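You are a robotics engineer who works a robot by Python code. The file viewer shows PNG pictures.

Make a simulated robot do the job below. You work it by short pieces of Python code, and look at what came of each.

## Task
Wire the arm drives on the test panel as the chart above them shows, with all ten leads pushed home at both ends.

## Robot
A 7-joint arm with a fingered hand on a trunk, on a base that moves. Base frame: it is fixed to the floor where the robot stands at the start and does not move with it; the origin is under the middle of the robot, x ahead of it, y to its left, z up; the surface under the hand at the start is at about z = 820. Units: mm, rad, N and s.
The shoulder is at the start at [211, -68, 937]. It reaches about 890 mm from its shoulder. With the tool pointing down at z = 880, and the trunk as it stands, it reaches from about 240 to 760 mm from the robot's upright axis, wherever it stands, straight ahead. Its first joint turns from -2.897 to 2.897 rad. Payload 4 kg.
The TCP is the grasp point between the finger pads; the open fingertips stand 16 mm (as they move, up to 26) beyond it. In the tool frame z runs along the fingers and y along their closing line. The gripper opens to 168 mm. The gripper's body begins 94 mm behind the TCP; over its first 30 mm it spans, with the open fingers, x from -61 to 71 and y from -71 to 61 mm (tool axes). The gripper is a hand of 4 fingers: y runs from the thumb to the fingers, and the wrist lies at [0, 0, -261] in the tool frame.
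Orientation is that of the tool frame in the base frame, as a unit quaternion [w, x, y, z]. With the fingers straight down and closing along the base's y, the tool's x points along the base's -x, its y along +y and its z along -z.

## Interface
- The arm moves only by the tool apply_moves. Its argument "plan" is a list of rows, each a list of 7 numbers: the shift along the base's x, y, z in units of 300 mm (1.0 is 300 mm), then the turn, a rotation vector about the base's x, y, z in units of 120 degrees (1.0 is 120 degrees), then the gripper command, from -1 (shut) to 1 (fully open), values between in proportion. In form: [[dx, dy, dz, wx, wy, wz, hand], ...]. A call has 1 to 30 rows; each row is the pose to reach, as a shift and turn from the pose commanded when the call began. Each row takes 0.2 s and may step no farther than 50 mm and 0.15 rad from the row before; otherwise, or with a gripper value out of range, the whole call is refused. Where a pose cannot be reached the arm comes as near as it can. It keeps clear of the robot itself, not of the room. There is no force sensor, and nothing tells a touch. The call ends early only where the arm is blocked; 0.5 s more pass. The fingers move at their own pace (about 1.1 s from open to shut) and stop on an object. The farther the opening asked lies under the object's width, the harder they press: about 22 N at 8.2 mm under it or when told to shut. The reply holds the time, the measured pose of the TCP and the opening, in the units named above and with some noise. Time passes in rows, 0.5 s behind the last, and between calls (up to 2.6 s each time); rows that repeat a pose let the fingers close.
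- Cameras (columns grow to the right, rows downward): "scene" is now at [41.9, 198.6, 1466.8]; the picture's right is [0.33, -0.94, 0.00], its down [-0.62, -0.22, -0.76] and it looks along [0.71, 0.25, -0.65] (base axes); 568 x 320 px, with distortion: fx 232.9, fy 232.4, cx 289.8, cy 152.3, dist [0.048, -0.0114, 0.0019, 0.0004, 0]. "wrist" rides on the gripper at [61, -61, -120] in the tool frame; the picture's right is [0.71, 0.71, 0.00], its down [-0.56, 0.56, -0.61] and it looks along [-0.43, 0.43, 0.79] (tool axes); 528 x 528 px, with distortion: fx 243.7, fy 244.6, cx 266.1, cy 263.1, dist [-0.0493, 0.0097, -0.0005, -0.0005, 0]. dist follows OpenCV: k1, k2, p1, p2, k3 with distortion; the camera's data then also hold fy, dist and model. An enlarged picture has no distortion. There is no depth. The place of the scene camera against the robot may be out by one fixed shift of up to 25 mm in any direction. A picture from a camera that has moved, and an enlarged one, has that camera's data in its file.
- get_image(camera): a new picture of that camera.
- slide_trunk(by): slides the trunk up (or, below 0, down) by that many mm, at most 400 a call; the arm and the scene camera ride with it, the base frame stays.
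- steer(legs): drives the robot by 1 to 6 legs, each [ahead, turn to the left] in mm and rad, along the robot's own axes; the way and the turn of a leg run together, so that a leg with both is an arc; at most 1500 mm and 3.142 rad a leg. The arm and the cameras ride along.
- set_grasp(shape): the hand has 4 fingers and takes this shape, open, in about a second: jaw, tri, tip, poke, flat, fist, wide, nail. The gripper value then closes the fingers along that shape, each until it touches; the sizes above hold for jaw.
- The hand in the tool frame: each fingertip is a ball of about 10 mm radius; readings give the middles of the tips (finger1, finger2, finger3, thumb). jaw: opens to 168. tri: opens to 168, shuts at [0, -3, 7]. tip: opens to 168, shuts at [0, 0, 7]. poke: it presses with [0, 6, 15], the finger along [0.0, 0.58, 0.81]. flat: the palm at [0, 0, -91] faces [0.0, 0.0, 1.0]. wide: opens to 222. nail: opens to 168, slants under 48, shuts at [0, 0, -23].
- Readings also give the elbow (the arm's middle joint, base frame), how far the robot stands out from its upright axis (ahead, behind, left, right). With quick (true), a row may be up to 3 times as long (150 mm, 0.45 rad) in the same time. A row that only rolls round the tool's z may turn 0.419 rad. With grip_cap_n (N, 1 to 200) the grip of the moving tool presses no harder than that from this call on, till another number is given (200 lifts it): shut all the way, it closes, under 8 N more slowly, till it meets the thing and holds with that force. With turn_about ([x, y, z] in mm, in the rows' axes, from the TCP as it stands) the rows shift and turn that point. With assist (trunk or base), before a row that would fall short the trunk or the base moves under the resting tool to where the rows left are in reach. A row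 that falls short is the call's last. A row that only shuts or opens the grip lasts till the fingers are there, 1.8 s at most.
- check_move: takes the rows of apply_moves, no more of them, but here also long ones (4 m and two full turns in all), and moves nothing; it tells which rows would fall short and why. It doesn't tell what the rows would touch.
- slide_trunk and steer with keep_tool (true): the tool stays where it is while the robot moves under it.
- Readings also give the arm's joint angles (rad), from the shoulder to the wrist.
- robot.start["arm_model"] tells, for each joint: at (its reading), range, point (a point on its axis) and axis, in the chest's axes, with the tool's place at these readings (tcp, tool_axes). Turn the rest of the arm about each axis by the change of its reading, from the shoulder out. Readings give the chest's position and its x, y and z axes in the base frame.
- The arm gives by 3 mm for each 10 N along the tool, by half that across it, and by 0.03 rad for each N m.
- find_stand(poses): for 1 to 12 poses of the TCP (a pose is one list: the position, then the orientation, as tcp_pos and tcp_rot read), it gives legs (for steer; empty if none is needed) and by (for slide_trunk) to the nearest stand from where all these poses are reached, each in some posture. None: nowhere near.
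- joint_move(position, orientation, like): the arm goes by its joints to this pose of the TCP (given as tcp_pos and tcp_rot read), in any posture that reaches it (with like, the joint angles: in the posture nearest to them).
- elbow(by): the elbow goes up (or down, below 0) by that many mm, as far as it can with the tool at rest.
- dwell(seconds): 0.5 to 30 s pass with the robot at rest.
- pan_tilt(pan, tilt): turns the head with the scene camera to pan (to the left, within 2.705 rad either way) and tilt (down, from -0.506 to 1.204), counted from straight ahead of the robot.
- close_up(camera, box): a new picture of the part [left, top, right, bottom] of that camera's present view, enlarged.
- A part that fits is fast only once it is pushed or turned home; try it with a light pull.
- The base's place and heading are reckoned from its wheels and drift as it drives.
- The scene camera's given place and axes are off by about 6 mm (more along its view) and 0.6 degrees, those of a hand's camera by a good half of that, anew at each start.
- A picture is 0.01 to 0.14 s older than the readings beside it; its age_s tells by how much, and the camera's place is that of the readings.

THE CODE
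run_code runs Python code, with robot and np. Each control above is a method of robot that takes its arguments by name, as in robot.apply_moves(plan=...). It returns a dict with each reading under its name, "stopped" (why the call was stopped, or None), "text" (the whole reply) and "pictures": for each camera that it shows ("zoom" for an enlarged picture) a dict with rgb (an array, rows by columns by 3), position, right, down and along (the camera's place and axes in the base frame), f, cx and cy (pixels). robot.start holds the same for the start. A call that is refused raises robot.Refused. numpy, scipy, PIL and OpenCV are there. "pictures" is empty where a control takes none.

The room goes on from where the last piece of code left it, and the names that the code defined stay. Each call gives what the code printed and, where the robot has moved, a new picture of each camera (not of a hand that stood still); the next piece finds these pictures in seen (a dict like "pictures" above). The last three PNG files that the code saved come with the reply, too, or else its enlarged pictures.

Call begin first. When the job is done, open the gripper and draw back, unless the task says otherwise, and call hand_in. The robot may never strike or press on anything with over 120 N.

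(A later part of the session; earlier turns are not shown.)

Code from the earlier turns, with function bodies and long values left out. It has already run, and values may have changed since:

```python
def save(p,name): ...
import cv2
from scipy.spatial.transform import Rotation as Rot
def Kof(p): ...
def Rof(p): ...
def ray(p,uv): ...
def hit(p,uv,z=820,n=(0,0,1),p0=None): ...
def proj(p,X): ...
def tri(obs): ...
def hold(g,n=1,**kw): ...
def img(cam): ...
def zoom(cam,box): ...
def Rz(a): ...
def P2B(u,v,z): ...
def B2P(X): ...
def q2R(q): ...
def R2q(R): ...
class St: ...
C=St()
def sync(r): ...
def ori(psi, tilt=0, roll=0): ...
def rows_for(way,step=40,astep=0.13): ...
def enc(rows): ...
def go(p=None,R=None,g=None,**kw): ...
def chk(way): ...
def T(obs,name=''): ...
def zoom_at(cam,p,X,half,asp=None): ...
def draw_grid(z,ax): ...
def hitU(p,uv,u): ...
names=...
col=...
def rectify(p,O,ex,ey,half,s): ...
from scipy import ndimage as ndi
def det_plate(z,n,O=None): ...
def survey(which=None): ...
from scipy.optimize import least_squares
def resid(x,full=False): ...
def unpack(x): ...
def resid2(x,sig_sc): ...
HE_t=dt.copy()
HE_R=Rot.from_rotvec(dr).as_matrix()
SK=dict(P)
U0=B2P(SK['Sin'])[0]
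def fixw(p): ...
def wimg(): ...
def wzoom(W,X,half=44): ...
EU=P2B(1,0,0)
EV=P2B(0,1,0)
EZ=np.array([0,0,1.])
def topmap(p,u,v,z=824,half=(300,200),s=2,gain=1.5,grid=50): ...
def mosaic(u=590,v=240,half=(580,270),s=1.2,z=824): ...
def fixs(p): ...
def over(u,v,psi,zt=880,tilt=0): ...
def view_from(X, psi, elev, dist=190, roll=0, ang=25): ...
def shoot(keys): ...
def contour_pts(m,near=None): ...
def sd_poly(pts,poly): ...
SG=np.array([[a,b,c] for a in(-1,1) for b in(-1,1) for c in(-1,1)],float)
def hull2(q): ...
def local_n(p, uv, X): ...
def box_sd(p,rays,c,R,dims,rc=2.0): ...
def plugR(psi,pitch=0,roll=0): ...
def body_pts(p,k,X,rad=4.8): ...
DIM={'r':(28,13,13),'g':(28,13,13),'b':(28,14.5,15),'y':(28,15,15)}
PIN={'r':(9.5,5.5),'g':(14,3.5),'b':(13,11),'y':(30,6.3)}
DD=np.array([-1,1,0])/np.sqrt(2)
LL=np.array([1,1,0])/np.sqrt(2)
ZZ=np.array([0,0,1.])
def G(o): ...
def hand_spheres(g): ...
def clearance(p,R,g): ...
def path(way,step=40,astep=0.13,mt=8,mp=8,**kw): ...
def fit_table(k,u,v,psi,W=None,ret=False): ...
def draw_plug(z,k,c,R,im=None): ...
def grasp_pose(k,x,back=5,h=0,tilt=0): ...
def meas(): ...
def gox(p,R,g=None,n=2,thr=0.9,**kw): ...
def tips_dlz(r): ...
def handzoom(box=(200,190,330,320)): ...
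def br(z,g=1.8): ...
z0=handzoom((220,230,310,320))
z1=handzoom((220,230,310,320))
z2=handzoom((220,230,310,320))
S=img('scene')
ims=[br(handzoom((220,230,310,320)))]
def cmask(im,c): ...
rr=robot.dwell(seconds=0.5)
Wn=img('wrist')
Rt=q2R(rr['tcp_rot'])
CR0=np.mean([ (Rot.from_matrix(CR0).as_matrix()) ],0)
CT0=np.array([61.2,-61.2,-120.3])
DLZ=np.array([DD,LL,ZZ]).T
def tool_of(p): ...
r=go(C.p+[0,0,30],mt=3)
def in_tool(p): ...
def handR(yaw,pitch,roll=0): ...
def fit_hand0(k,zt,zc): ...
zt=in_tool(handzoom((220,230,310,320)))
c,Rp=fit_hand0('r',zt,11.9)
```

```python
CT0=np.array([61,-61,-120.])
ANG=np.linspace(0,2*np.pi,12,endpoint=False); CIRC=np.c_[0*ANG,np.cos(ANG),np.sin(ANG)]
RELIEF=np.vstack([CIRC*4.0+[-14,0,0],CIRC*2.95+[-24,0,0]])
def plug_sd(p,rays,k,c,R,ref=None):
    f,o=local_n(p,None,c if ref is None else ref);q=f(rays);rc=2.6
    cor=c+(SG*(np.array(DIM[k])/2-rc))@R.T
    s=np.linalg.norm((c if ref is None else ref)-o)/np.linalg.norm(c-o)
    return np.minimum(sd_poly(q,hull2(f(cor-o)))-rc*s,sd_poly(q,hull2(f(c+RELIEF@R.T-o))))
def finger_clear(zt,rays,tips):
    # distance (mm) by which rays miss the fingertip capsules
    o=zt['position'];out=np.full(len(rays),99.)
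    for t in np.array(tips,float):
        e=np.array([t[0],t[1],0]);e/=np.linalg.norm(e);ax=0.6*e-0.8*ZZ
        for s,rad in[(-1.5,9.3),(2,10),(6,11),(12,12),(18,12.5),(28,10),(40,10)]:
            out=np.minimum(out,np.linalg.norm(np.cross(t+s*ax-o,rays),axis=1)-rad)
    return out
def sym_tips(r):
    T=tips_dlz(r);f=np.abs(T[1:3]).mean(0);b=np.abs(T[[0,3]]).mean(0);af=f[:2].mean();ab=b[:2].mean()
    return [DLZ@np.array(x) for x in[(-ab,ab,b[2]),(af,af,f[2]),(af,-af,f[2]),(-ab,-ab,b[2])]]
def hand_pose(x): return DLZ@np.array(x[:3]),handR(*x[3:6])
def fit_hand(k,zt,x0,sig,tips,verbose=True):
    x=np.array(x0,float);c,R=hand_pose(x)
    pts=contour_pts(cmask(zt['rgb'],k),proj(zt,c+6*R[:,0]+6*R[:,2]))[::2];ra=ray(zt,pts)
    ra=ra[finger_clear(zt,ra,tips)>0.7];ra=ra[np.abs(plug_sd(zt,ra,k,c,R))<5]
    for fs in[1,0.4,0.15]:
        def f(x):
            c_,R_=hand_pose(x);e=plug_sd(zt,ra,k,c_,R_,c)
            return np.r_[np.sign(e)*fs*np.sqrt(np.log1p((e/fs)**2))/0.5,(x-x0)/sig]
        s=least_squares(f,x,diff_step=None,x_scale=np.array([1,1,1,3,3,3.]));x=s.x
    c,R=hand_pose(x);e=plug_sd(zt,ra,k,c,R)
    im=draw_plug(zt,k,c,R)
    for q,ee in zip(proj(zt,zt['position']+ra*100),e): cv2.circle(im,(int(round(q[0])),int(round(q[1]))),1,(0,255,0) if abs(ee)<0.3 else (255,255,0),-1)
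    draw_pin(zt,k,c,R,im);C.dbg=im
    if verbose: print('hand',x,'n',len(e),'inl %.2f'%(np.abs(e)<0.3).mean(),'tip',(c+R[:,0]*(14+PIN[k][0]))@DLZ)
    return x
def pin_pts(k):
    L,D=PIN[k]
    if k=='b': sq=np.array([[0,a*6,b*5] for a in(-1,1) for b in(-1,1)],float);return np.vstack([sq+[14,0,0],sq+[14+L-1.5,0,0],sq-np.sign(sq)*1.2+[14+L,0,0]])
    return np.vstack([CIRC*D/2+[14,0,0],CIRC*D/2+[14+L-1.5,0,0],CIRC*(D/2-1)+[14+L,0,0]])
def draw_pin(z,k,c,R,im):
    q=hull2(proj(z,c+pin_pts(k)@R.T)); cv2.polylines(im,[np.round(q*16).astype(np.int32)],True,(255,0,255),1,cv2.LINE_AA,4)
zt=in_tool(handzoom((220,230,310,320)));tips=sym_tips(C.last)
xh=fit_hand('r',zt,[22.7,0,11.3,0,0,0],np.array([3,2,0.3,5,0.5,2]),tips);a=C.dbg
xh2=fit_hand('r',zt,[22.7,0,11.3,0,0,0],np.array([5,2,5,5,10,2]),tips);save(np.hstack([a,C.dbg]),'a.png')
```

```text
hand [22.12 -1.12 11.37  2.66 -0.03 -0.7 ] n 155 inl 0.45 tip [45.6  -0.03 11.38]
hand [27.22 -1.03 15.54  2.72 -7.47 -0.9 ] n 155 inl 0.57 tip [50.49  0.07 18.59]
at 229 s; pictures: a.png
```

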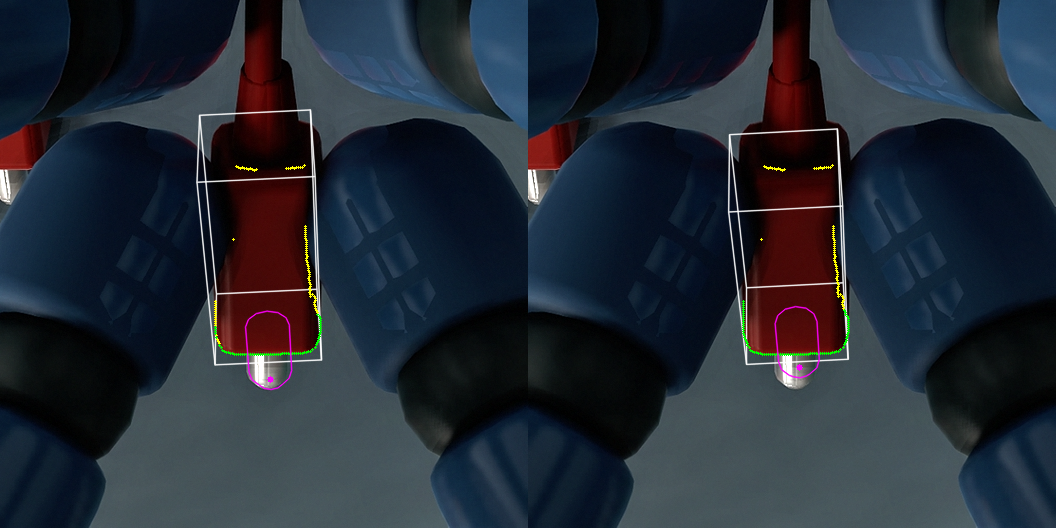

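```python
def chroma(im,c):
    f=cv2.GaussianBlur(im.astype(np.float32),(0,0),1.1);R,G_,B=f[...,0],f[...,1],f[...,2];s=R+G_+B+6
    if c=='r': return (R-np.maximum(G_,B))/s-0.16
    if c=='g': return (G_-np.maximum(R,B*0.95))/s-0.12
    if c=='b': return (B-1.55*G_-0.35*R)/s-0.10
    if c=='y': return (np.minimum(R,1.35*G_)-B*1.3)/s-0.14
def cmask(im,c): return chroma(im,c)>0
def fit_hand(k,zt,x0,sig,tips,verbose=True,gate=3.5,xi=None):
    x0=np.array(x0,float);x=x0.copy() if xi is None else np.array(xi,float);c,R=hand_pose(x)
    m=ndi.binary_closing(cmask(zt['rgb'],k),iterations=2)
    pts=contour_pts(m)[::2];ra0=ray(zt,pts)
    ra0=ra0[finger_clear(zt,ra0,tips)>1.3]
    for fs,gt in[(1,gate),(0.4,2),(0.15,1.2)]:
        c,R=hand_pose(x);ra=ra0[np.abs(plug_sd(zt,ra0,k,c,R))<gt]
        def f(x):
            c_,R_=hand_pose(x);e=plug_sd(zt,ra,k,c_,R_,c)
            return np.r_[np.sign(e)*fs*np.sqrt(np.log1p((e/fs)**2))/0.5,(x-x0)/sig]
        s=least_squares(lambda y:f(y-10),x+10,diff_step=1e-4);x=s.x-10
    c,R=hand_pose(x);e=plug_sd(zt,ra,k,c,R)
    im=draw_plug(zt,k,c,R)
    for q,ee in zip(proj(zt,zt['position']+ra*100),e): cv2.circle(im,(int(round(q[0])),int(round(q[1]))),1,(0,255,0) if abs(ee)<0.3 else (255,255,0),-1)
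    draw_pin(zt,k,c,R,im);C.dbg=im
    if verbose: print('hand',x,'n',len(e),'inl %.2f'%(np.abs(e)<0.3).mean(),'tip',(c+R[:,0]*(14+PIN[k][0]))@DLZ)
    return x
xh=fit_hand('r',zt,[22.7,0,11.3,0,0,0],np.array([3,2,0.3,5,0.5,2]),tips);a=C.dbg
xh2=fit_hand('r',zt,[22.7,0,11.3,0,0,0],np.array([5,2,5,5,10,2]),tips);save(np.hstack([a,C.dbg,np.repeat((np.clip(chroma(zt['rgb'],'r')*600+128,0,255)).astype(np.uint8)[...,None],3,2)]),'a.png')
```

```text
hand [22.25 -0.67 11.43  0.06 -0.17  0.36] n 173 inl 0.75 tip [45.75 -0.65 11.5 ]
hand [25.5  -0.52 15.45 -0.04  5.36  0.15] n 177 inl 0.89 tip [48.9  -0.54 13.25]
at 229 s; pictures: a.png
```

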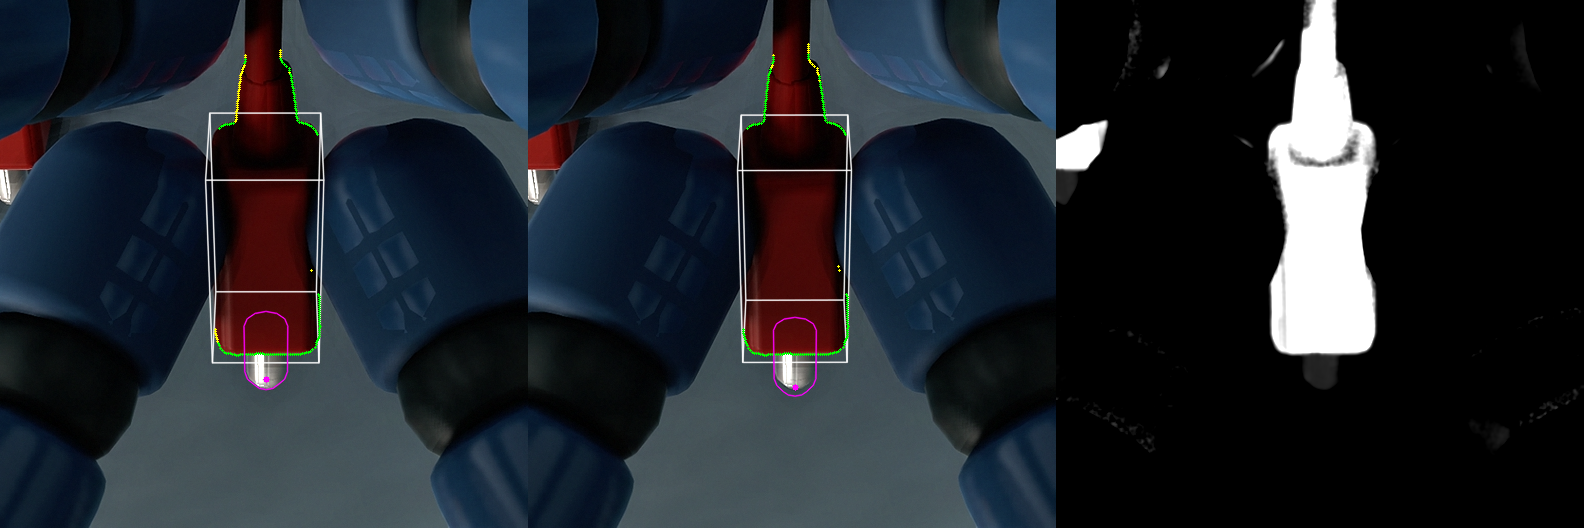

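```python
def tip_tool(k,xh):
    c,R=hand_pose(xh);return c+R[:,0]*(14+PIN[k][0])
def sock_pose(k,xh,n,stand,tilt,dv=0,dz=0):
    R=ori(-xh[3],tilt);return SK[n]-stand*EU+dv*EV+dz*EZ-R@tip_tool(k,xh),R
p,R=sock_pose('r',xh,'B24',20,14)
way=[(P2B(520,500,900),ori(-60,0),None),(P2B(650,350,900),R,None),(p,R,None)]
print(chk(way),clearance(p,R,C.g)); path(way,step=25); robot.dwell(seconds=0.5)
z=handzoom((220,240,310,330)); save(br(z,1.4),'a.png'); print(tips_dlz(C.last).round(1).tolist())
```

```text
every row is in reach
fingertips at the last pose, as now bent (base frame): [[580.0, 559.0, 851.0], [604.0, 569.0, 858.0], [613.0, 542.0, 858.0], [588.0, 535.0, 851.0]] ((np.float64(20.1), 'tip'), (np.float64(26.6), 'knuckle'), np.float64(485.99629913326316))
at [742.25 324.48 861.3 ] err [-1.3   0.54  1.12] 0.57 open 17.5
[[-13.2, 12.1, 7.5], [13.2, 13.5, 7.2], [13.9, -13.1, 7.3], [-12.4, -12.7, 6.4]]
at 234 s; pictures: scene, wrist, a.png
```

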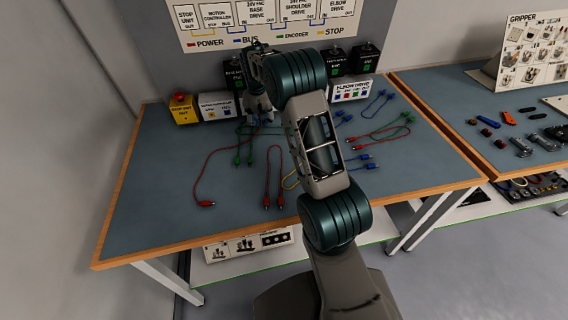

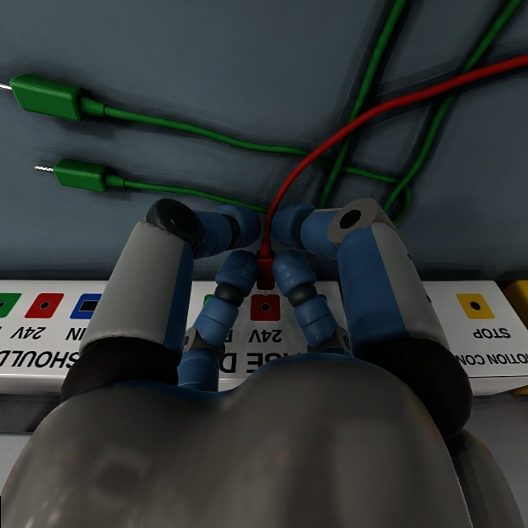

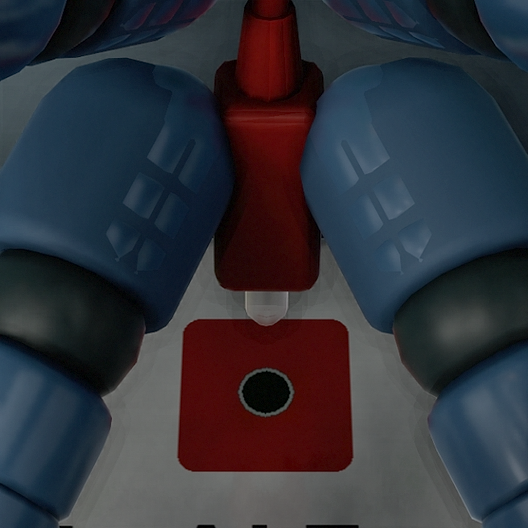

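```python
W=wimg();ims=[]
for n in['B24','Senc','MCstop','Sin']:
    z=wzoom(W,SK[n]);im=rectify(z,SK[n],-EV,-EZ,16,12);im=np.clip(im*2.0,0,255).astype(np.uint8)
    for t in range(-16,17): cv2.line(im,((t+16)*12,0),((t+16)*12,16 if t%5==0 else 6),(255,255,0),1);cv2.line(im,(0,(t+16)*12),(16 if t%5==0 else 6,(t+16)*12),(255,255,0),1)
    ims.append(im)
save(np.hstack(ims),'a.png')
```

```text
at 234 s; pictures: a.png
```

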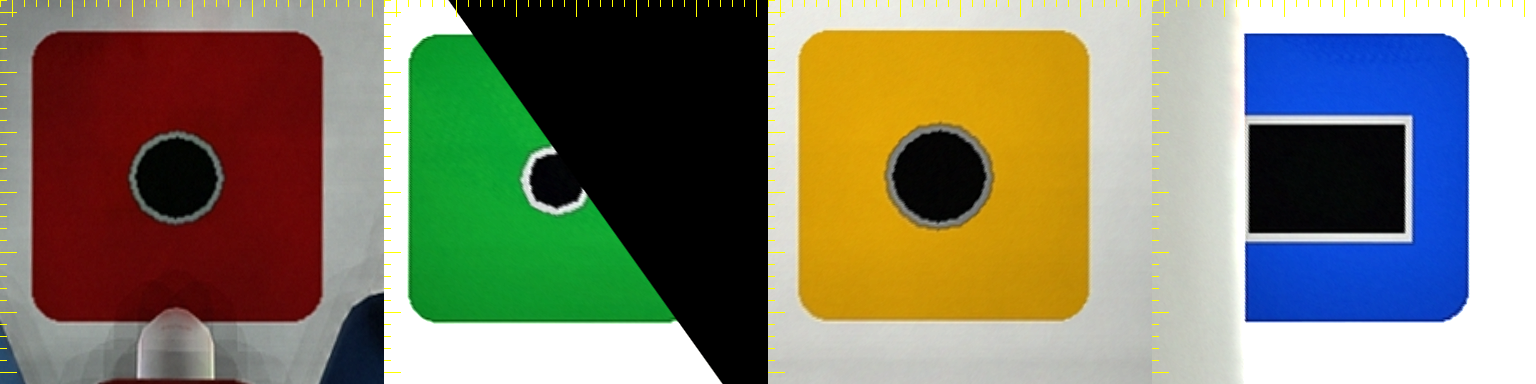

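```python
HOLE={'r':(3.35,3.35),'g':(2.35,2.35),'y':(3.78,3.78),'b':(6.55,4.55)}
def pin_pts(k):
    L,D=PIN[k]
    if k=='b': sq=np.array([[0,a*5.95,b*3.95] for a in(-1,1) for b in(-1,1)],float);return np.vstack([sq+[14,0,0],sq+[14+L-1.5,0,0],sq-np.sign(sq)*1.2+[14+L,0,0]])
    return np.vstack([CIRC*D/2+[14,0,0],CIRC*D/2+[14+L-1.5,0,0],CIRC*(D/2-1)+[14+L,0,0]])
def det_hole(z,n,k=None,xh=None,rng=4):
    s=12;h=14;ck=col[n];im=rectify(z,SK[n],-EV,-EZ,h,s);f=im.astype(np.float32)
    valid=np.ones(im.shape[:2],np.uint8)
    if xh is not None:
        t,Rt=tool_of(z);c,R=hand_pose(xh)
        for pts in(pin_pts(k),SG*np.array(DIM[k])/2):
            Xw=t+(c+pts@R.T)@Rt.T;o=z['position'];v=Xw-o;Y=o+v*(((SK[n]-o)@EU)/(v@EU))[:,None]-SK[n]
            q=np.c_[(-Y@EV+h)*s,(-Y@EZ+h)*s];cv2.fillConvexPoly(valid,hull2(q).astype(np.int32),0)
        valid=cv2.erode(valid,np.ones((15,15),np.uint8))
    hx,hy=HOLE[ck];T=int((max(hx,hy)+1.6)*s);xs=(np.arange(2*T)+0.5-T)/s;X,Y=np.meshgrid(xs,xs)
    sd=np.maximum(np.abs(X)-hx,np.abs(Y)-hy) if ck=='b' else np.hypot(X,Y)-hx
    ring=((sd>0.05)&(sd<0.58)).astype(np.float32);inn=((sd>-0.7)&(sd<-0.05)).astype(np.float32);out=((sd>0.68)&(sd<1.3)).astype(np.float32)
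    g=f.min(2);vf=valid.astype(np.float32)
    def av(w): 
        nrm=cv2.matchTemplate(vf,w,cv2.TM_CCORR);return cv2.matchTemplate(g*vf,w,cv2.TM_CCORR)/(nrm+0.05*w.sum()),nrm/w.sum()
    (a,fr),(b,_),(c_,_)=av(ring),av(inn),av(out)
    sc=a-np.maximum(b,c_)*0.5-(b+c_)*0.25
    ys,xs_=np.mgrid[:sc.shape[0],:sc.shape[1]];ox=(xs_+T)/s-h;oy=(ys+T)/s-h
    sc[(np.abs(ox)>rng)|(np.abs(oy)>rng)]=-99
    j=np.unravel_index(sc.argmax(),sc.shape);dx,dy=ox[j],oy[j]
    return SK[n]-dx*EV-dy*EZ,float(sc[j]),float(fr[j])
def draw_hole(z,n,S_,im):
    hx,hy=HOLE[col[n]];a=np.linspace(0,2*np.pi,24,endpoint=False)
    q=np.c_[np.cos(a)*hx,np.sin(a)*hy] if col[n]!='b' else np.array([[hx,hy],[hx,-hy],[-hx,-hy],[-hx,hy]])
    cv2.polylines(im,[np.round(proj(z,S_+q[:,:1]*EV+q[:,1:]*EZ)*16).astype(np.int32)],True,(0,255,255),1,cv2.LINE_AA,4)
HB=(221,235,309,323)
def look(k,n,xh,verbose=True):
    z=handzoom(HB);S_,sc,fr=det_hole(z,n,k,xh);t,Rt=tool_of(z);tip=t+Rt@tip_tool(k,xh);e=B2P(tip-S_)
    im=br(z,1.5);c,R=hand_pose(xh);draw_pin(z,k,t+Rt@c,Rt@R,im);draw_hole(z,n,S_,im);C.dbg=im;C.z=z;C.S=S_
    if verbose: print('tip-hole',e,'hole off',B2P(S_-SK[n]),'score %.0f vis %.2f'%(sc,fr),'axis',B2P(Rt@R[:,0]))
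    return e
def mv(du=0,dv=0,dz=0,**kw):
    kw.setdefault('mp',-8);kw.setdefault('quiet',True);return go(C.p+P2B(du,dv,dz),**kw)
k,n='r','B24'
zt=in_tool(handzoom(HB));xh=fit_hand(k,zt,xh,np.array([3,2,0.1,5,0.2,1]),sym_tips(C.last))
ims=[]
for st in[8,4,2,2]:
    e=look(k,n,xh);mv(-st-e[0],-e[1],-e[2]);robot.dwell(seconds=0.5);ims.append(C.dbg)
e=look(k,n,xh);save(np.hstack([ims[1],ims[2],C.dbg]),'a.png')
```

```text
hand [21.57 -0.56 11.45 -0.68 -0.2   0.51] n 166 inl 0.70 tip [45.07 -0.84 11.53]
tip-hole [-21.7   -0.2    0.83] hole off [-0.    1.33  1.17] score 34 vis 1.00 axis [ 0.97 -0.01  0.24]
tip-hole [-7.74 -0.03 -0.22] hole off [-0.    0.92 -0.17] score 28 vis 0.84 axis [ 0.97 -0.01  0.24]
tip-hole [-5.43  0.31  1.  ] hole off [ 0.    0.58 -0.67] score 24 vis 0.68 axis [ 0.97 -0.01  0.24]
tip-hole [-2.33 -0.39 -0.29] hole off [ 0.   -0.25 -1.75] score 23 vis 0.65 axis [ 0.97 -0.01  0.24]
tip-hole [-1.66 -0.28  0.24] hole off [ 0.   -0.42 -0.5 ] score 20 vis 0.62 axis [ 0.97 -0.01  0.24]
at 238 s; pictures: scene, wrist, a.png
```

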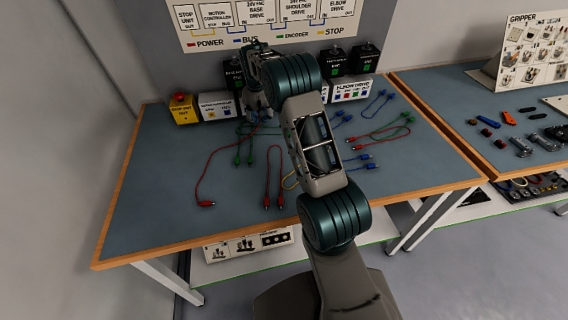

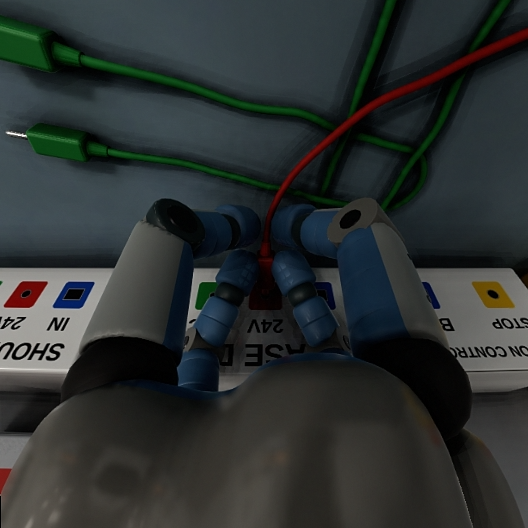

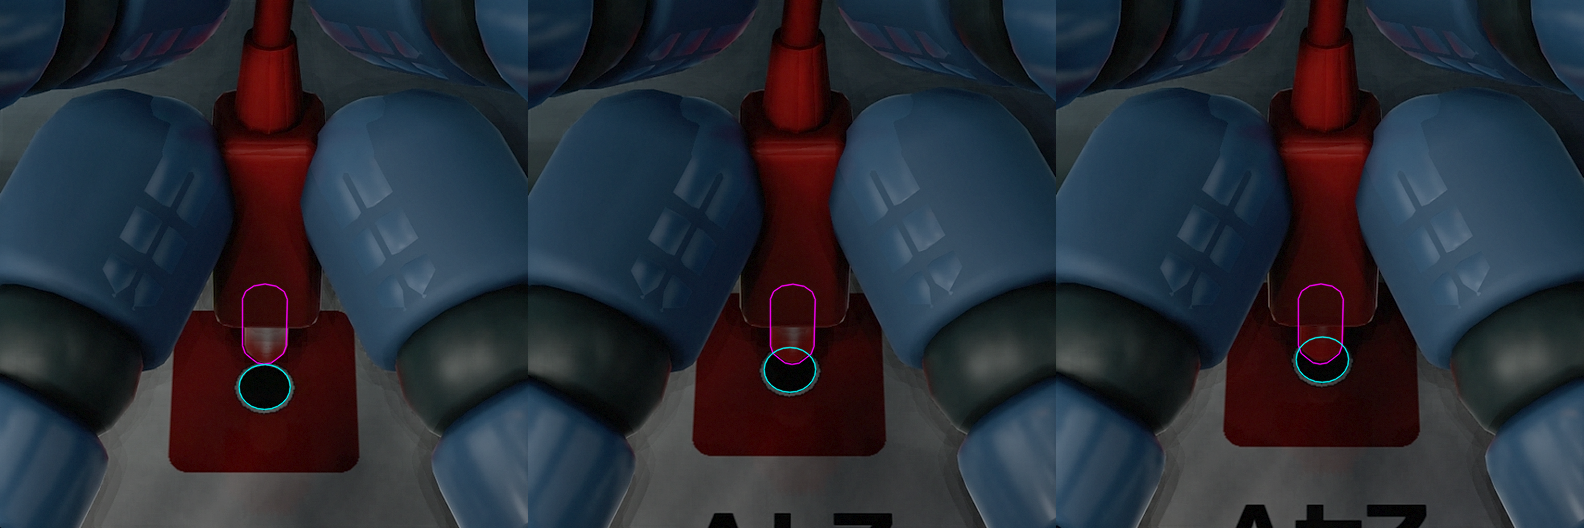

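```python
C.hist=[]
def look(k,n,xh,verbose=True,det=True):
    z=handzoom(HB);S_,sc,fr=det_hole(z,n,k,xh);t,Rt=tool_of(z);tt=tip_tool(k,xh);tip=t+Rt@tt
    w=S_-z['position'];w/=np.linalg.norm(w)
    dl=tip-(C.p+C.R@tt);C.hist.append(dl);dm=np.mean(C.hist[-6:],0)
    pos=z['position']+dm-dl
    S2=z['position']+w*((SK[n]-pos)@w)
    e=B2P(tip-S2)
    im=br(z,1.7);c,R=hand_pose(xh);draw_pin(z,k,t+Rt@c,Rt@R,im);draw_hole(z,n,S_,im);C.dbg=im;C.z=z;C.S=S_
    if verbose: print('tip-hole',e,'plane',B2P(tip-S_),'read-cmd',B2P(dl),'score %.0f vis %.2f'%(sc,fr))
    return e
def crop(im): return im[60:480,130:400]
ims=[]
for du in[-1,1,1,1.5,1.5,1.5]:
    mv(du,0.05,0);robot.dwell(seconds=0.5);e=look(k,n,xh);ims.append(crop(C.dbg))
print(tips_dlz(C.last).round(1).tolist())
save(np.hstack(ims),'a.png')
```

```text
tip-hole [-3.15  0.05  0.38] plane [-3.11  0.05  0.35] read-cmd [-2.67 -0.03  1.96] score 25 vis 0.65
tip-hole [-2.01 -0.12  0.15] plane [-2.07 -0.12  0.18] read-cmd [-2.62 -1.09  1.12] score 20 vis 0.63
tip-hole [-1.45 -0.12 -0.19] plane [-2.07 -0.12  0.18] read-cmd [-3.62 -1.14  1.12] score 17 vis 0.63
tip-hole [ 0.05 -0.4  -0.12] plane [-0.17 -0.4   0.01] read-cmd [-3.22 -0.63  1.2 ] score 13 vis 0.60
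tip-hole [ 1.5   0.22 -0.33] plane [ 1.29  0.23 -0.2 ] read-cmd [-3.26 -0.48  0.4 ] score 14 vis 0.58
tip-hole [ 2.7   0.16 -0.68] plane [ 2.38  0.16 -0.48] read-cmd [-3.68  0.83  0.95] score 9 vis 0.56
[[-13.2, 12.1, 7.5], [13.4, 13.8, 7.3], [12.4, -11.7, 7.1], [-12.4, -12.7, 6.4]]
at 244 s; pictures: scene, wrist, a.png
```

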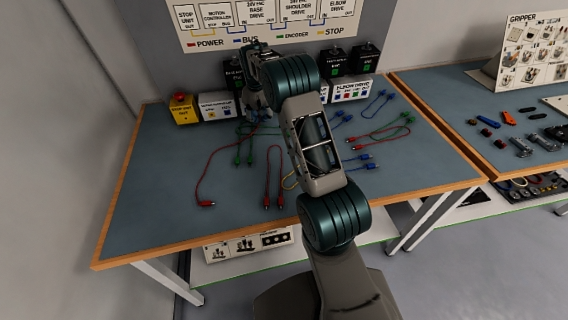

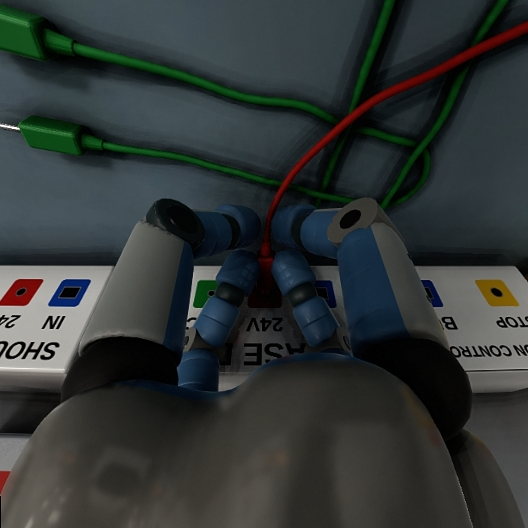

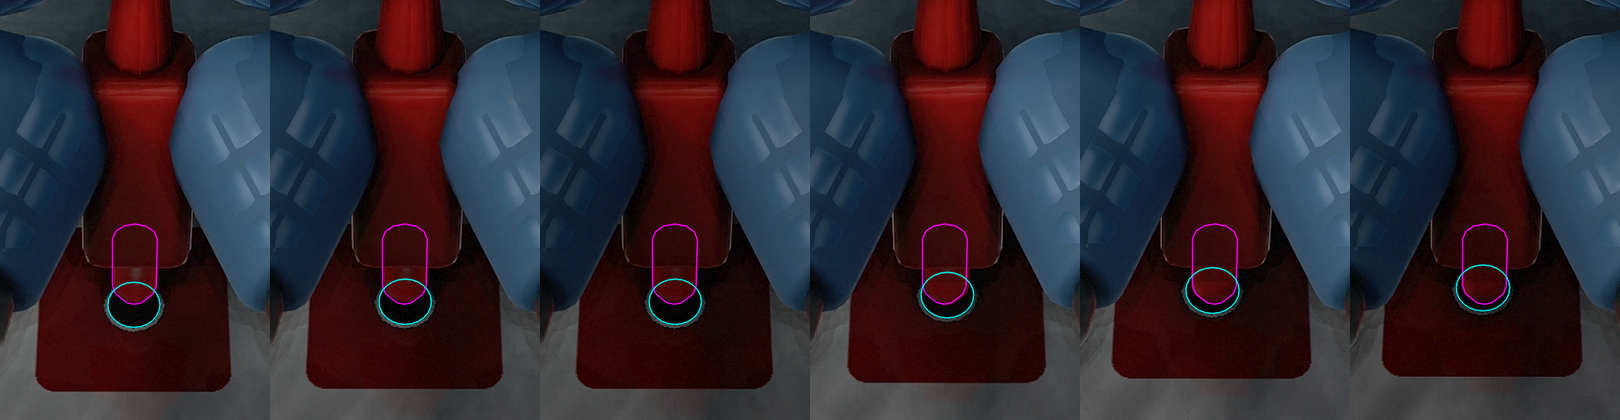

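```python
PINCH=13.5*DD+7*ZZ
def tilt_about(dth,du=0,dz=0,dv=0,n=3,pt=None,**kw):
    pt=PINCH if pt is None else pt
    P0=C.p+C.R@pt;way=[]
    for i in range(1,n+1):
        R=Rot.from_rotvec(-EV*np.radians(dth)*i/n).as_matrix()@C.R
        way.append((P0+P2B(du,dv,dz)*i/n-R@pt,R,None))
    kw.setdefault('mp',-8);kw.setdefault('quiet',True);return path(way,**kw)
ims=[]
for i in range(3):
    tilt_about(3.3,du=0.5,dz=2.6);robot.dwell(seconds=0.5);z=handzoom(HB);ims.append(crop(br(z,2.0)))
    print(B2P(C.last['tcp_pos']-C.p),tips_dlz(C.last)[1:3].round(1).tolist(),clearance(C.p,C.R,C.g)[1])
save(np.hstack(ims),'a.png')
```

```text
[-3.48 -0.47  1.1 ] [[13.4, 13.8, 7.3], [12.4, -11.7, 7.1]] (np.float64(2.5), 'knuckle')
[-2.84 -0.3   0.16] [[12.6, 13.0, 7.6], [12.4, -11.7, 7.1]] (np.float64(5.2), 'knuckle')
[-3.21  1.06  0.14] [[14.1, 13.6, 7.0], [12.4, -11.7, 7.1]] (np.float64(7.9), 'knuckle')
at 249 s; pictures: scene, wrist, a.png
```

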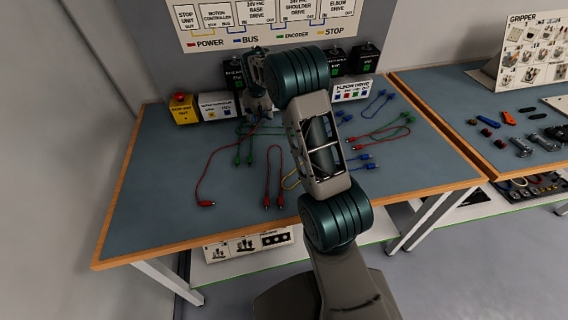

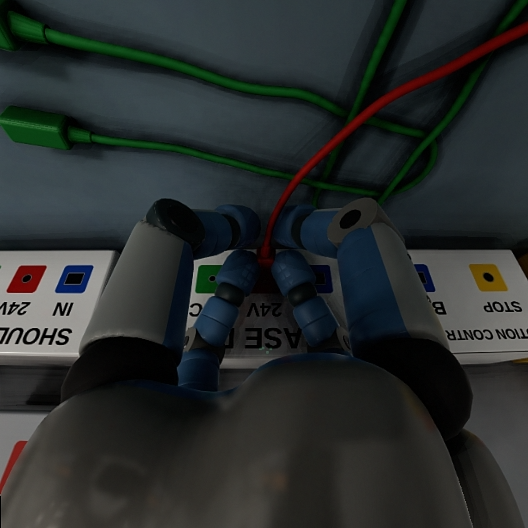

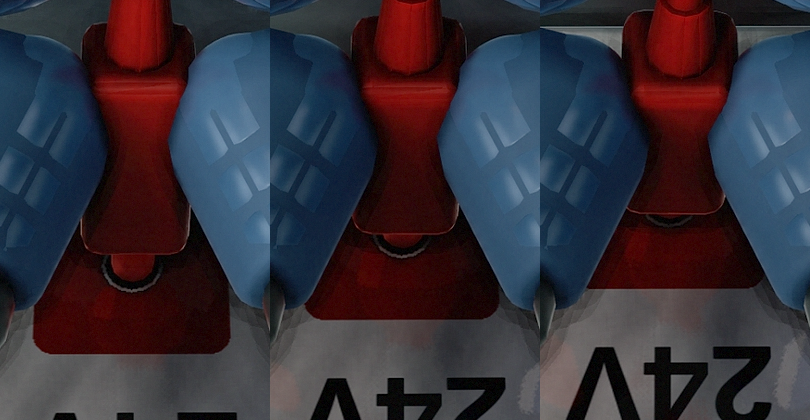

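```python
def facemap(z,n,half=(16,20),s=10,g=2.2):
    im=br(dict(rgb=rectify(z,SK[n],-EV,-EZ,half,s)),g);hx,hy=half
    for t in range(-hy,hy+1): cv2.line(im,(0,(t+hy)*s),(16 if t%5==0 else 6,(t+hy)*s),(255,255,0),1)
    return im
ims=[]
for i in range(5):
    mv(2,0,0);robot.dwell(seconds=0.5);z=handzoom(HB);ims.append(crop(br(z,2.2)))
    print(B2P(C.last['tcp_pos']-C.p),B2P(C.p+C.R@PINCH-SK[n]),tips_dlz(C.last)[1:3].round(1).tolist(),clearance(C.p,C.R,C.g)[1])
save(np.hstack(ims),'a.png')
```

```text
[-3.63  0.72  0.34] [-22.18   1.29   3.04] [[14.1, 13.6, 7.0], [12.4, -11.7, 7.1]] (np.float64(5.9), 'knuckle')
[-4.63  0.27 -0.06] [-20.18   1.29   3.04] [[12.8, 12.4, 7.1], [12.4, -11.7, 7.1]] (np.float64(3.9), 'knuckle')
[-5.65 -0.28  1.34] [-18.18   1.29   3.04] [[13.2, 12.4, 6.4], [12.2, -13.0, 5.7]] (np.float64(1.9), 'knuckle')
[-6.13  0.14 -0.16] [-16.18   1.29   3.04] [[13.3, 12.2, 6.8], [12.2, -13.0, 5.7]] (np.float64(-0.1), 'knuckle')
[-6.01  0.14  0.64] [-14.18   1.29   3.04] [[13.3, 12.2, 6.8], [12.6, -12.4, 6.3]] (np.float64(-2.1), 'knuckle')
at 254 s; pictures: scene, wrist, a.png
```

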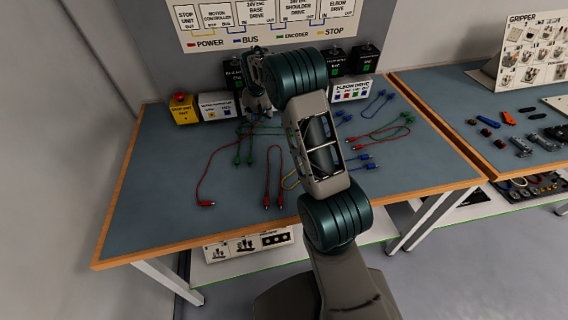

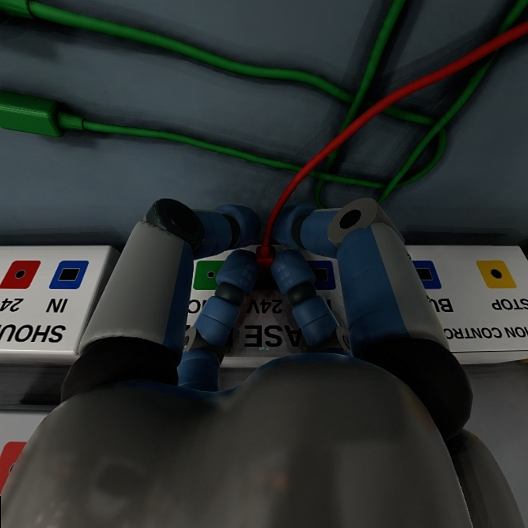

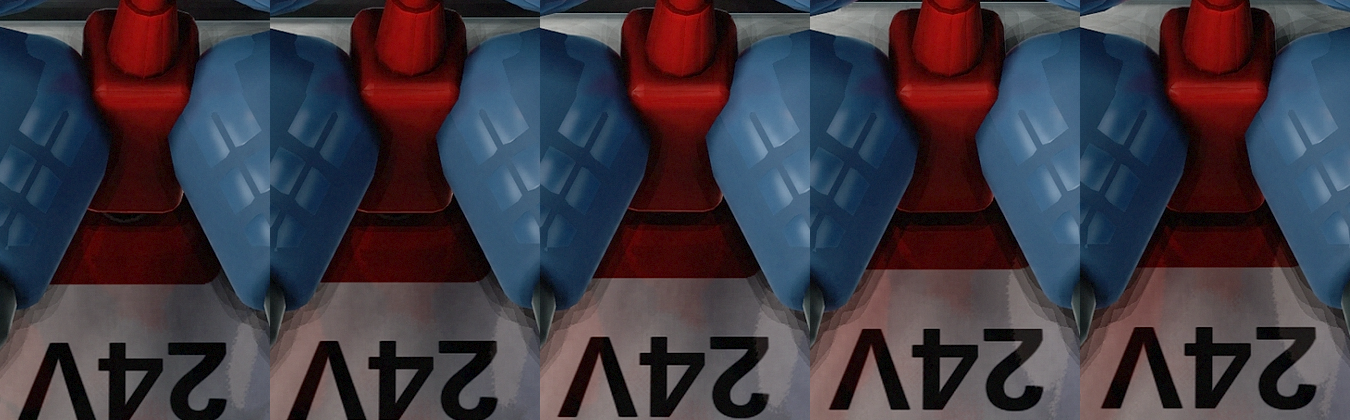

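```python
def plate_top(z,n):
    s=12;h=18;im=rectify(z,SK[n],-EV,-EZ,h,s);ch=chroma(im,col[n])
    prof=np.median(ch[:,(h-4)*s:(h+4)*s],axis=1);d=np.diff(prof)[(h-16)*s:(h-8)*s];j=d.argmax()
    lo=max(j-3,0);wv=np.clip(d[lo:j+4],0,None);jj=(wv*np.arange(lo,lo+len(wv))).sum()/wv.sum()
    return 16-(jj+1)/s-12
z=handzoom(HB);dzp=plate_top(z,n);print(dzp)
ims=[]
for gap in[0,3]:
    ims.append(draw_plug(z,k,SK[n]+dzp*EZ-(14+gap)*EU,plugR(0),br(z,2.2)))
save(np.hstack(ims),'a.png')
w=SK[n]-z['position'];print(np.degrees(np.arcsin(w[2]/np.linalg.norm(w))),np.linalg.norm(w))
```

```text
-0.8335654008373155
-25.71116712398696 182.53397003931823
at 254 s; pictures: a.png
```

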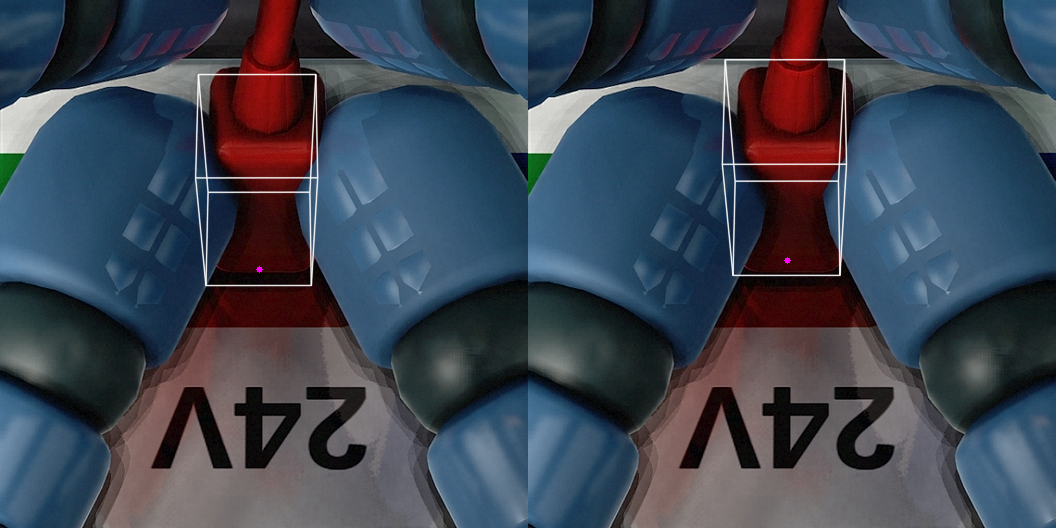

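```python
ims=[]
for du,dz in[(0,2.2),(1.2,0)]:
    mv(du,0,dz);robot.dwell(seconds=0.5);z=handzoom(HB);dzp=plate_top(z,n)
    ims.append(crop(draw_plug(z,k,SK[n]+dzp*EZ-14*EU,plugR(0),br(z,2.2))))
    print(B2P(C.last['tcp_pos']-C.p),B2P(C.p+C.R@PINCH-SK[n]),tips_dlz(C.last)[1:3].round(1).tolist(),dzp)
mv(-3.5,0,0);robot.dwell(seconds=0.5);z=handzoom(HB);dzp=plate_top(z,n);ims.append(crop(draw_plug(z,k,SK[n]+dzp*EZ-14*EU,plugR(0),br(z,2.2))));print(B2P(C.last['tcp_pos']-C.p))
go(g=G(33),mp=-8);robot.dwell(seconds=0.5);z=handzoom(HB);dzp=plate_top(z,n);ims.append(crop(draw_plug(z,k,SK[n]+dzp*EZ-14*EU,plugR(0),br(z,2.2))));print(B2P(C.last['tcp_pos']-C.p))
save(np.hstack(ims),'a.png')
path([(C.p+P2B(-8,0,14),None,None),(C.p+P2B(-30,0,50),None,None)],mp=-8,step=12)
S=img('scene');save(br(zoom_at('scene',S,SK[n],27),1.6),'b.png')
```

```text
[-6.79  1.26 -0.46] [-14.18   1.29   5.24] [[13.3, 12.2, 6.8], [12.6, -12.4, 6.3]] 0.19451716859770052
[-7.64  1.03 -0.96] [-12.98   1.29   5.24] [[12.7, 12.9, 5.7], [13.1, -13.1, 5.5]] 0.19177742859707259
[-3.83  0.71 -0.96]
at [777.04 324.64 866.1 ] err [-2.03  0.09 -0.16] 0.17 open 32.9
[-2.03  0.09 -0.16]
at [747.16 324.88 915.7 ] err [-1.92  0.34 -0.56] 0.17 open 32.4
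at 261 s; pictures: scene, wrist, a.png, b.png
```

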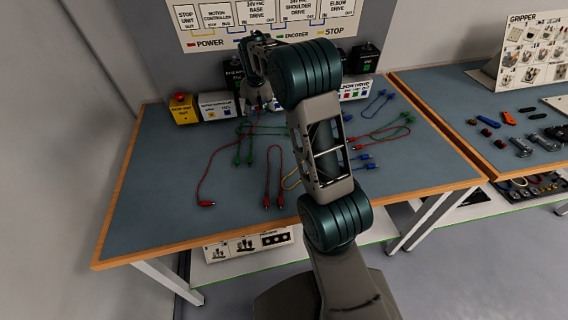

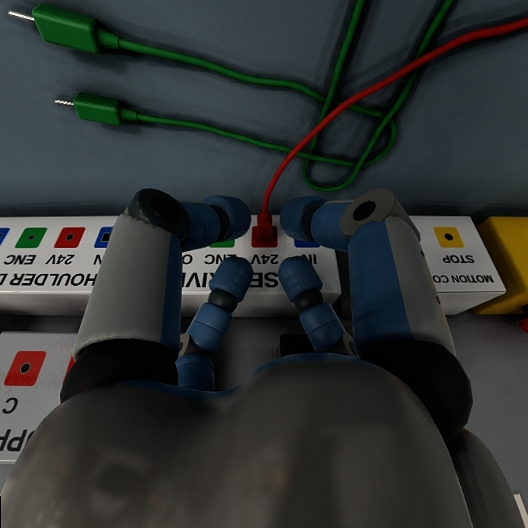

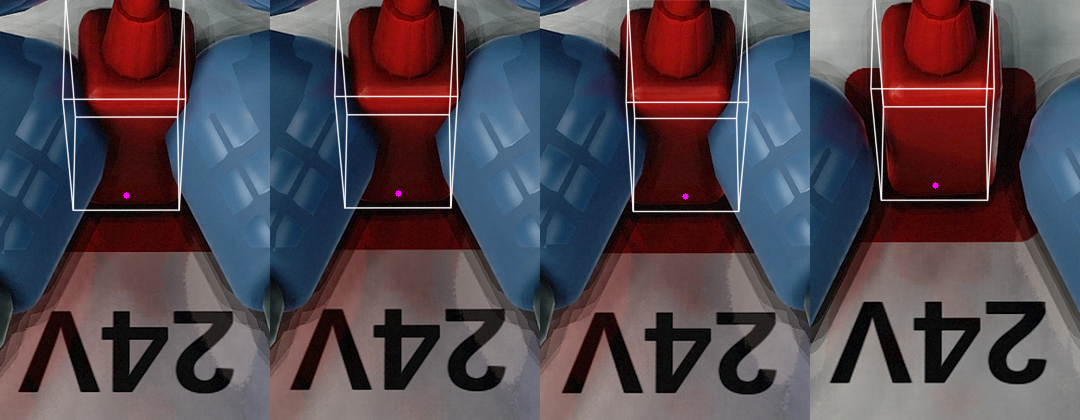

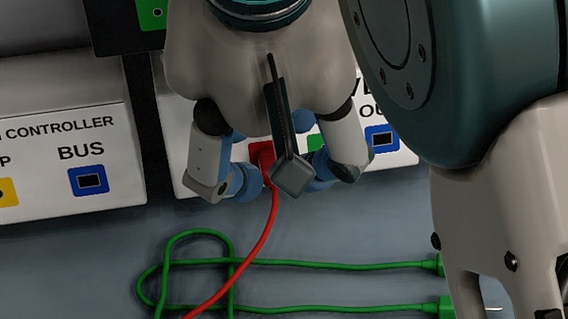

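```python
def insp_pose(v,z=905,tilt=32): return P2B(U0-52,v,z),ori(0,tilt,180)
p,R=insp_pose(B2P(SK['B24'])[1])
way=[(P2B(690,323,950),ori(0,25,0),None),(None,ori(0,35,90),None),(None,ori(0,35,180),None),(p,R,None)]
print(chk(way),clearance(p,R,C.g));path(way);robot.dwell(seconds=0.5)
W=wimg();z=wzoom(W,SK[n]-14*EU)
save(np.hstack([br(z,1.8),draw_plug(z,k,SK[n]-14*EU,plugR(0),br(z,1.8))]),'a.png')
```

```text
every row is in reach
fingertips at the last pose, as now bent (base frame): [[633.0, 544.0, 910.0], [603.0, 533.0, 891.0], [591.0, 568.0, 890.0], [621.0, 579.0, 910.0]] ((np.float64(59.1), 'tip'), (np.float64(19.7), 'cam'), np.float64(485.6676549537774))
at [756.89 321.81 905.5 ] err [-1.84 -1.43  0.5 ] 0.36 open 32.4
at 268 s; pictures: scene, wrist, a.png
```

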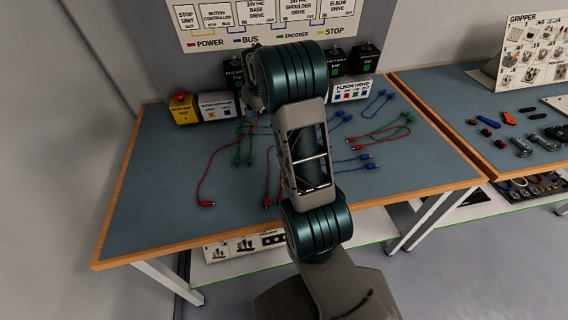

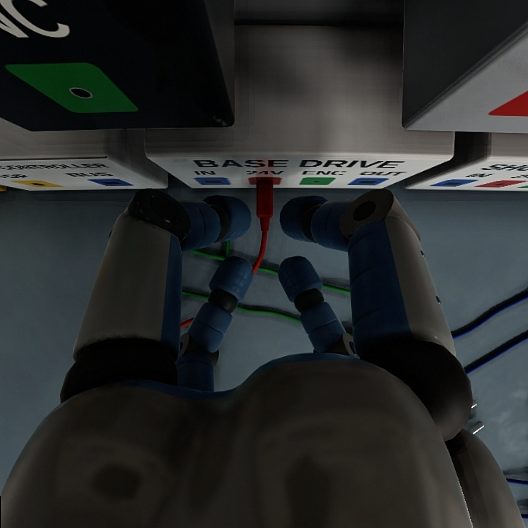

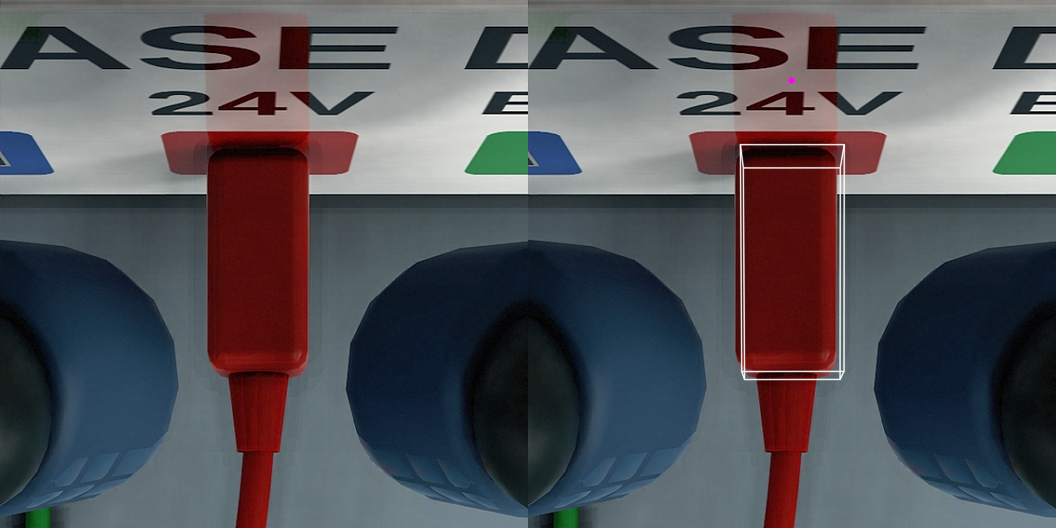

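```python
path([(P2B(690,323,960),ori(0,35,180),None),(None,ori(0,35,90),None),(None,ori(0,20,0),None)])
def park():
    way=[(P2B(B2P(C.p)[0]*0.5+260,B2P(C.p)[1],1000),None,None),(P2B(430,BV-330,1050),ori(-50,10),None)]
    path(way,quiet=True)
BV=232
park();robot.dwell(seconds=0.5)
S=img('scene');ob=[]
for n_ in names:
    if n_ in('STOP','B24'): continue
    z=zoom_at('scene',S,SK[n_],27);b,im=det_plate(z,n_,SK[n_]+np.array([0,0,8.]))
    if b is not None: d=(b[0]-z['position'])@Rof(z);ob.append((n_,d))
print([o[0] for o in ob])
def f(x):
    R=Rof(S)@Rot.from_rotvec(x[3:]/100).as_matrix();pos=S['position']+Rof(S)@x[:3];o=[]
    for n_,d in ob: c=(SK[n_]-pos)@R;o+=list((c[:2]/c[2]-d[:2]/d[2])/0.0005)
    return np.r_[o,x[:3]/12,x[3:]/0.8]
s=least_squares(f,np.zeros(6));print(s.x,s.fun[:-6].std());SC=s.x
def fixs(p):
    q=dict(p);R=Rof(p);q['position']=np.array(p['position'])+R@SC[:3];R2=R@Rot.from_rotvec(SC[3:]/100).as_matrix()
    q['right'],q['down'],q['along']=R2.T;return q
save(mosaic(z=826),'a.png')
```

```text
at [689.57 322.51 961.2 ] err [-0.43 -0.49  1.2 ] 0.22 open 32.4
['MCstop', 'MCbus', 'Bin', 'Benc', 'Bout', 'Sin', 'S24', 'Senc', 'Sout', 'Ein', 'Eout', 'BM', 'PA', 'PB', 'PC']
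[ 9.78 10.    5.23  0.78  0.08  0.17] 0.256943279601916
at 279 s; pictures: scene, wrist, a.png
```

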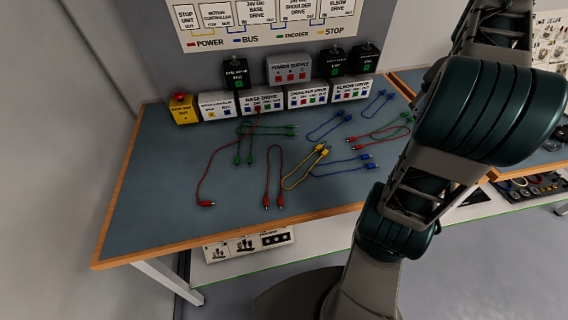

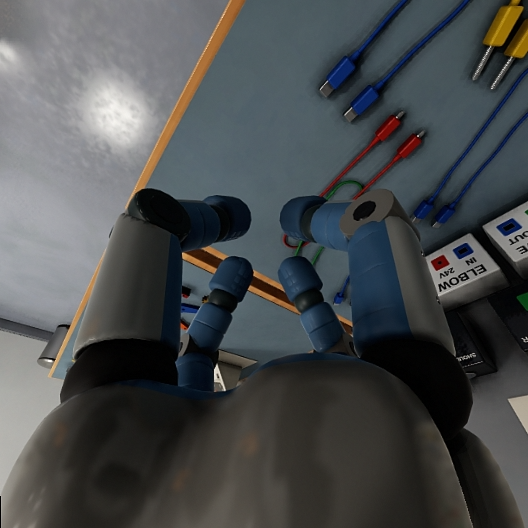

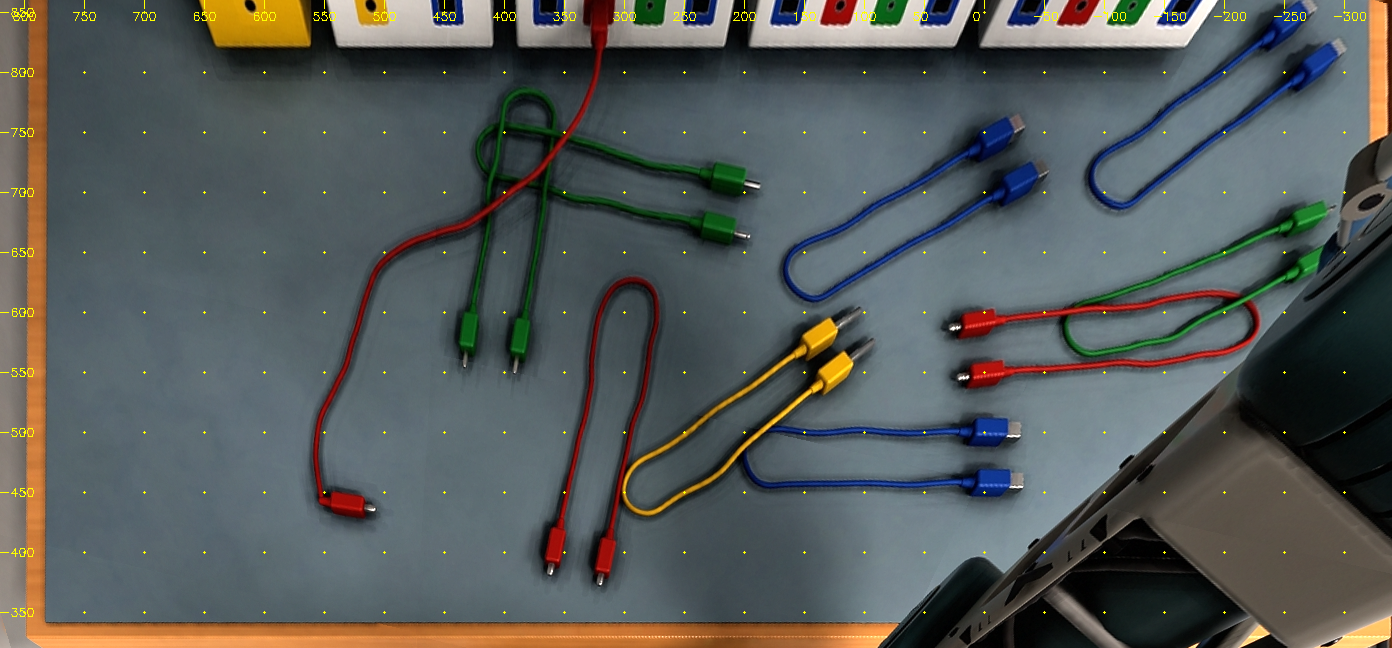

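```python
xn=np.array([22.5,0,11,0,0,0.])
for k_,n_,th in[('y','STOP',5),('y','STOP',14),('y','STOP',24),('y','MCstop',5),('b','Ein',12),('r','E24',14),('g','Eenc',11),('g','SM',11),('g','EM',11),('g','BM',11)]:
    p,R=sock_pose(k_,xn,n_,-8 if th<20 else -30,th); print(n_,th,chk([(P2B(600,B2P(p)[1],1000),R,None),(p,R,None)]).split('\n')[0][:200])
robot.pan_tilt(pan=-0.2,tilt=1.2);Sd2=fixs(img('scene'));save(cv2.resize(Sd2['rgb'],None,fx=2,fy=2),'a.png');robot.pan_tilt(pan=-0.2,tilt=0.85)
```

```text
STOP 5 would fall short: row 2, 3 (row 2: the arm can't take that pose from this posture; short by 37.0 mm and 0.052 rad; no clear posture reaches the last pose from here; it does with the base 100.0 mm ahea
STOP 14 would fall short: row 3 (row 3: the arm can't take that pose from this posture; short by 37.0 mm and 0.0 rad; no clear posture reaches the last pose from here; it does with the base 100.0 mm ahead and
STOP 24 every row is in reach
MCstop 5 would fall short: row 3 (row 3: the arm can't take that pose from this posture; short by 11.0 mm and 0.0 rad; the last pose is in reach with the trunk moved by 50.0 mm; with assist the robot looks for
Ein 12 every row is in reach
E24 14 every row is in reach
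Eenc 11 would fall short: row 2 (row 2: the arm can't take that pose from this posture; short by 48.0 mm and 0.0 rad; no clear posture reaches the last pose from here; it does with the base 100.0 mm ahead and
SM 11 would fall short: row 2 (row 2: the arm can't take that pose from this posture; short by 82.0 mm and 0.0 rad; no clear posture reaches the last pose from here; it does with the base 100.0 mm ahead and
EM 11 would fall short: row 2 (row 2: the arm can't take that pose from this posture; short by 12.0 mm and 0.0 rad; the last pose is in reach with the trunk moved by 50.0 mm; with assist the robot looks for
BM 11 would fall short: row 3 (row 3: the arm can't take that pose from this posture; short by 10.0 mm and 0.0 rad; another posture of the arm reaches the last pose; with assist the robot looks for a place
at 281 s; pictures: scene, wrist, a.png
```

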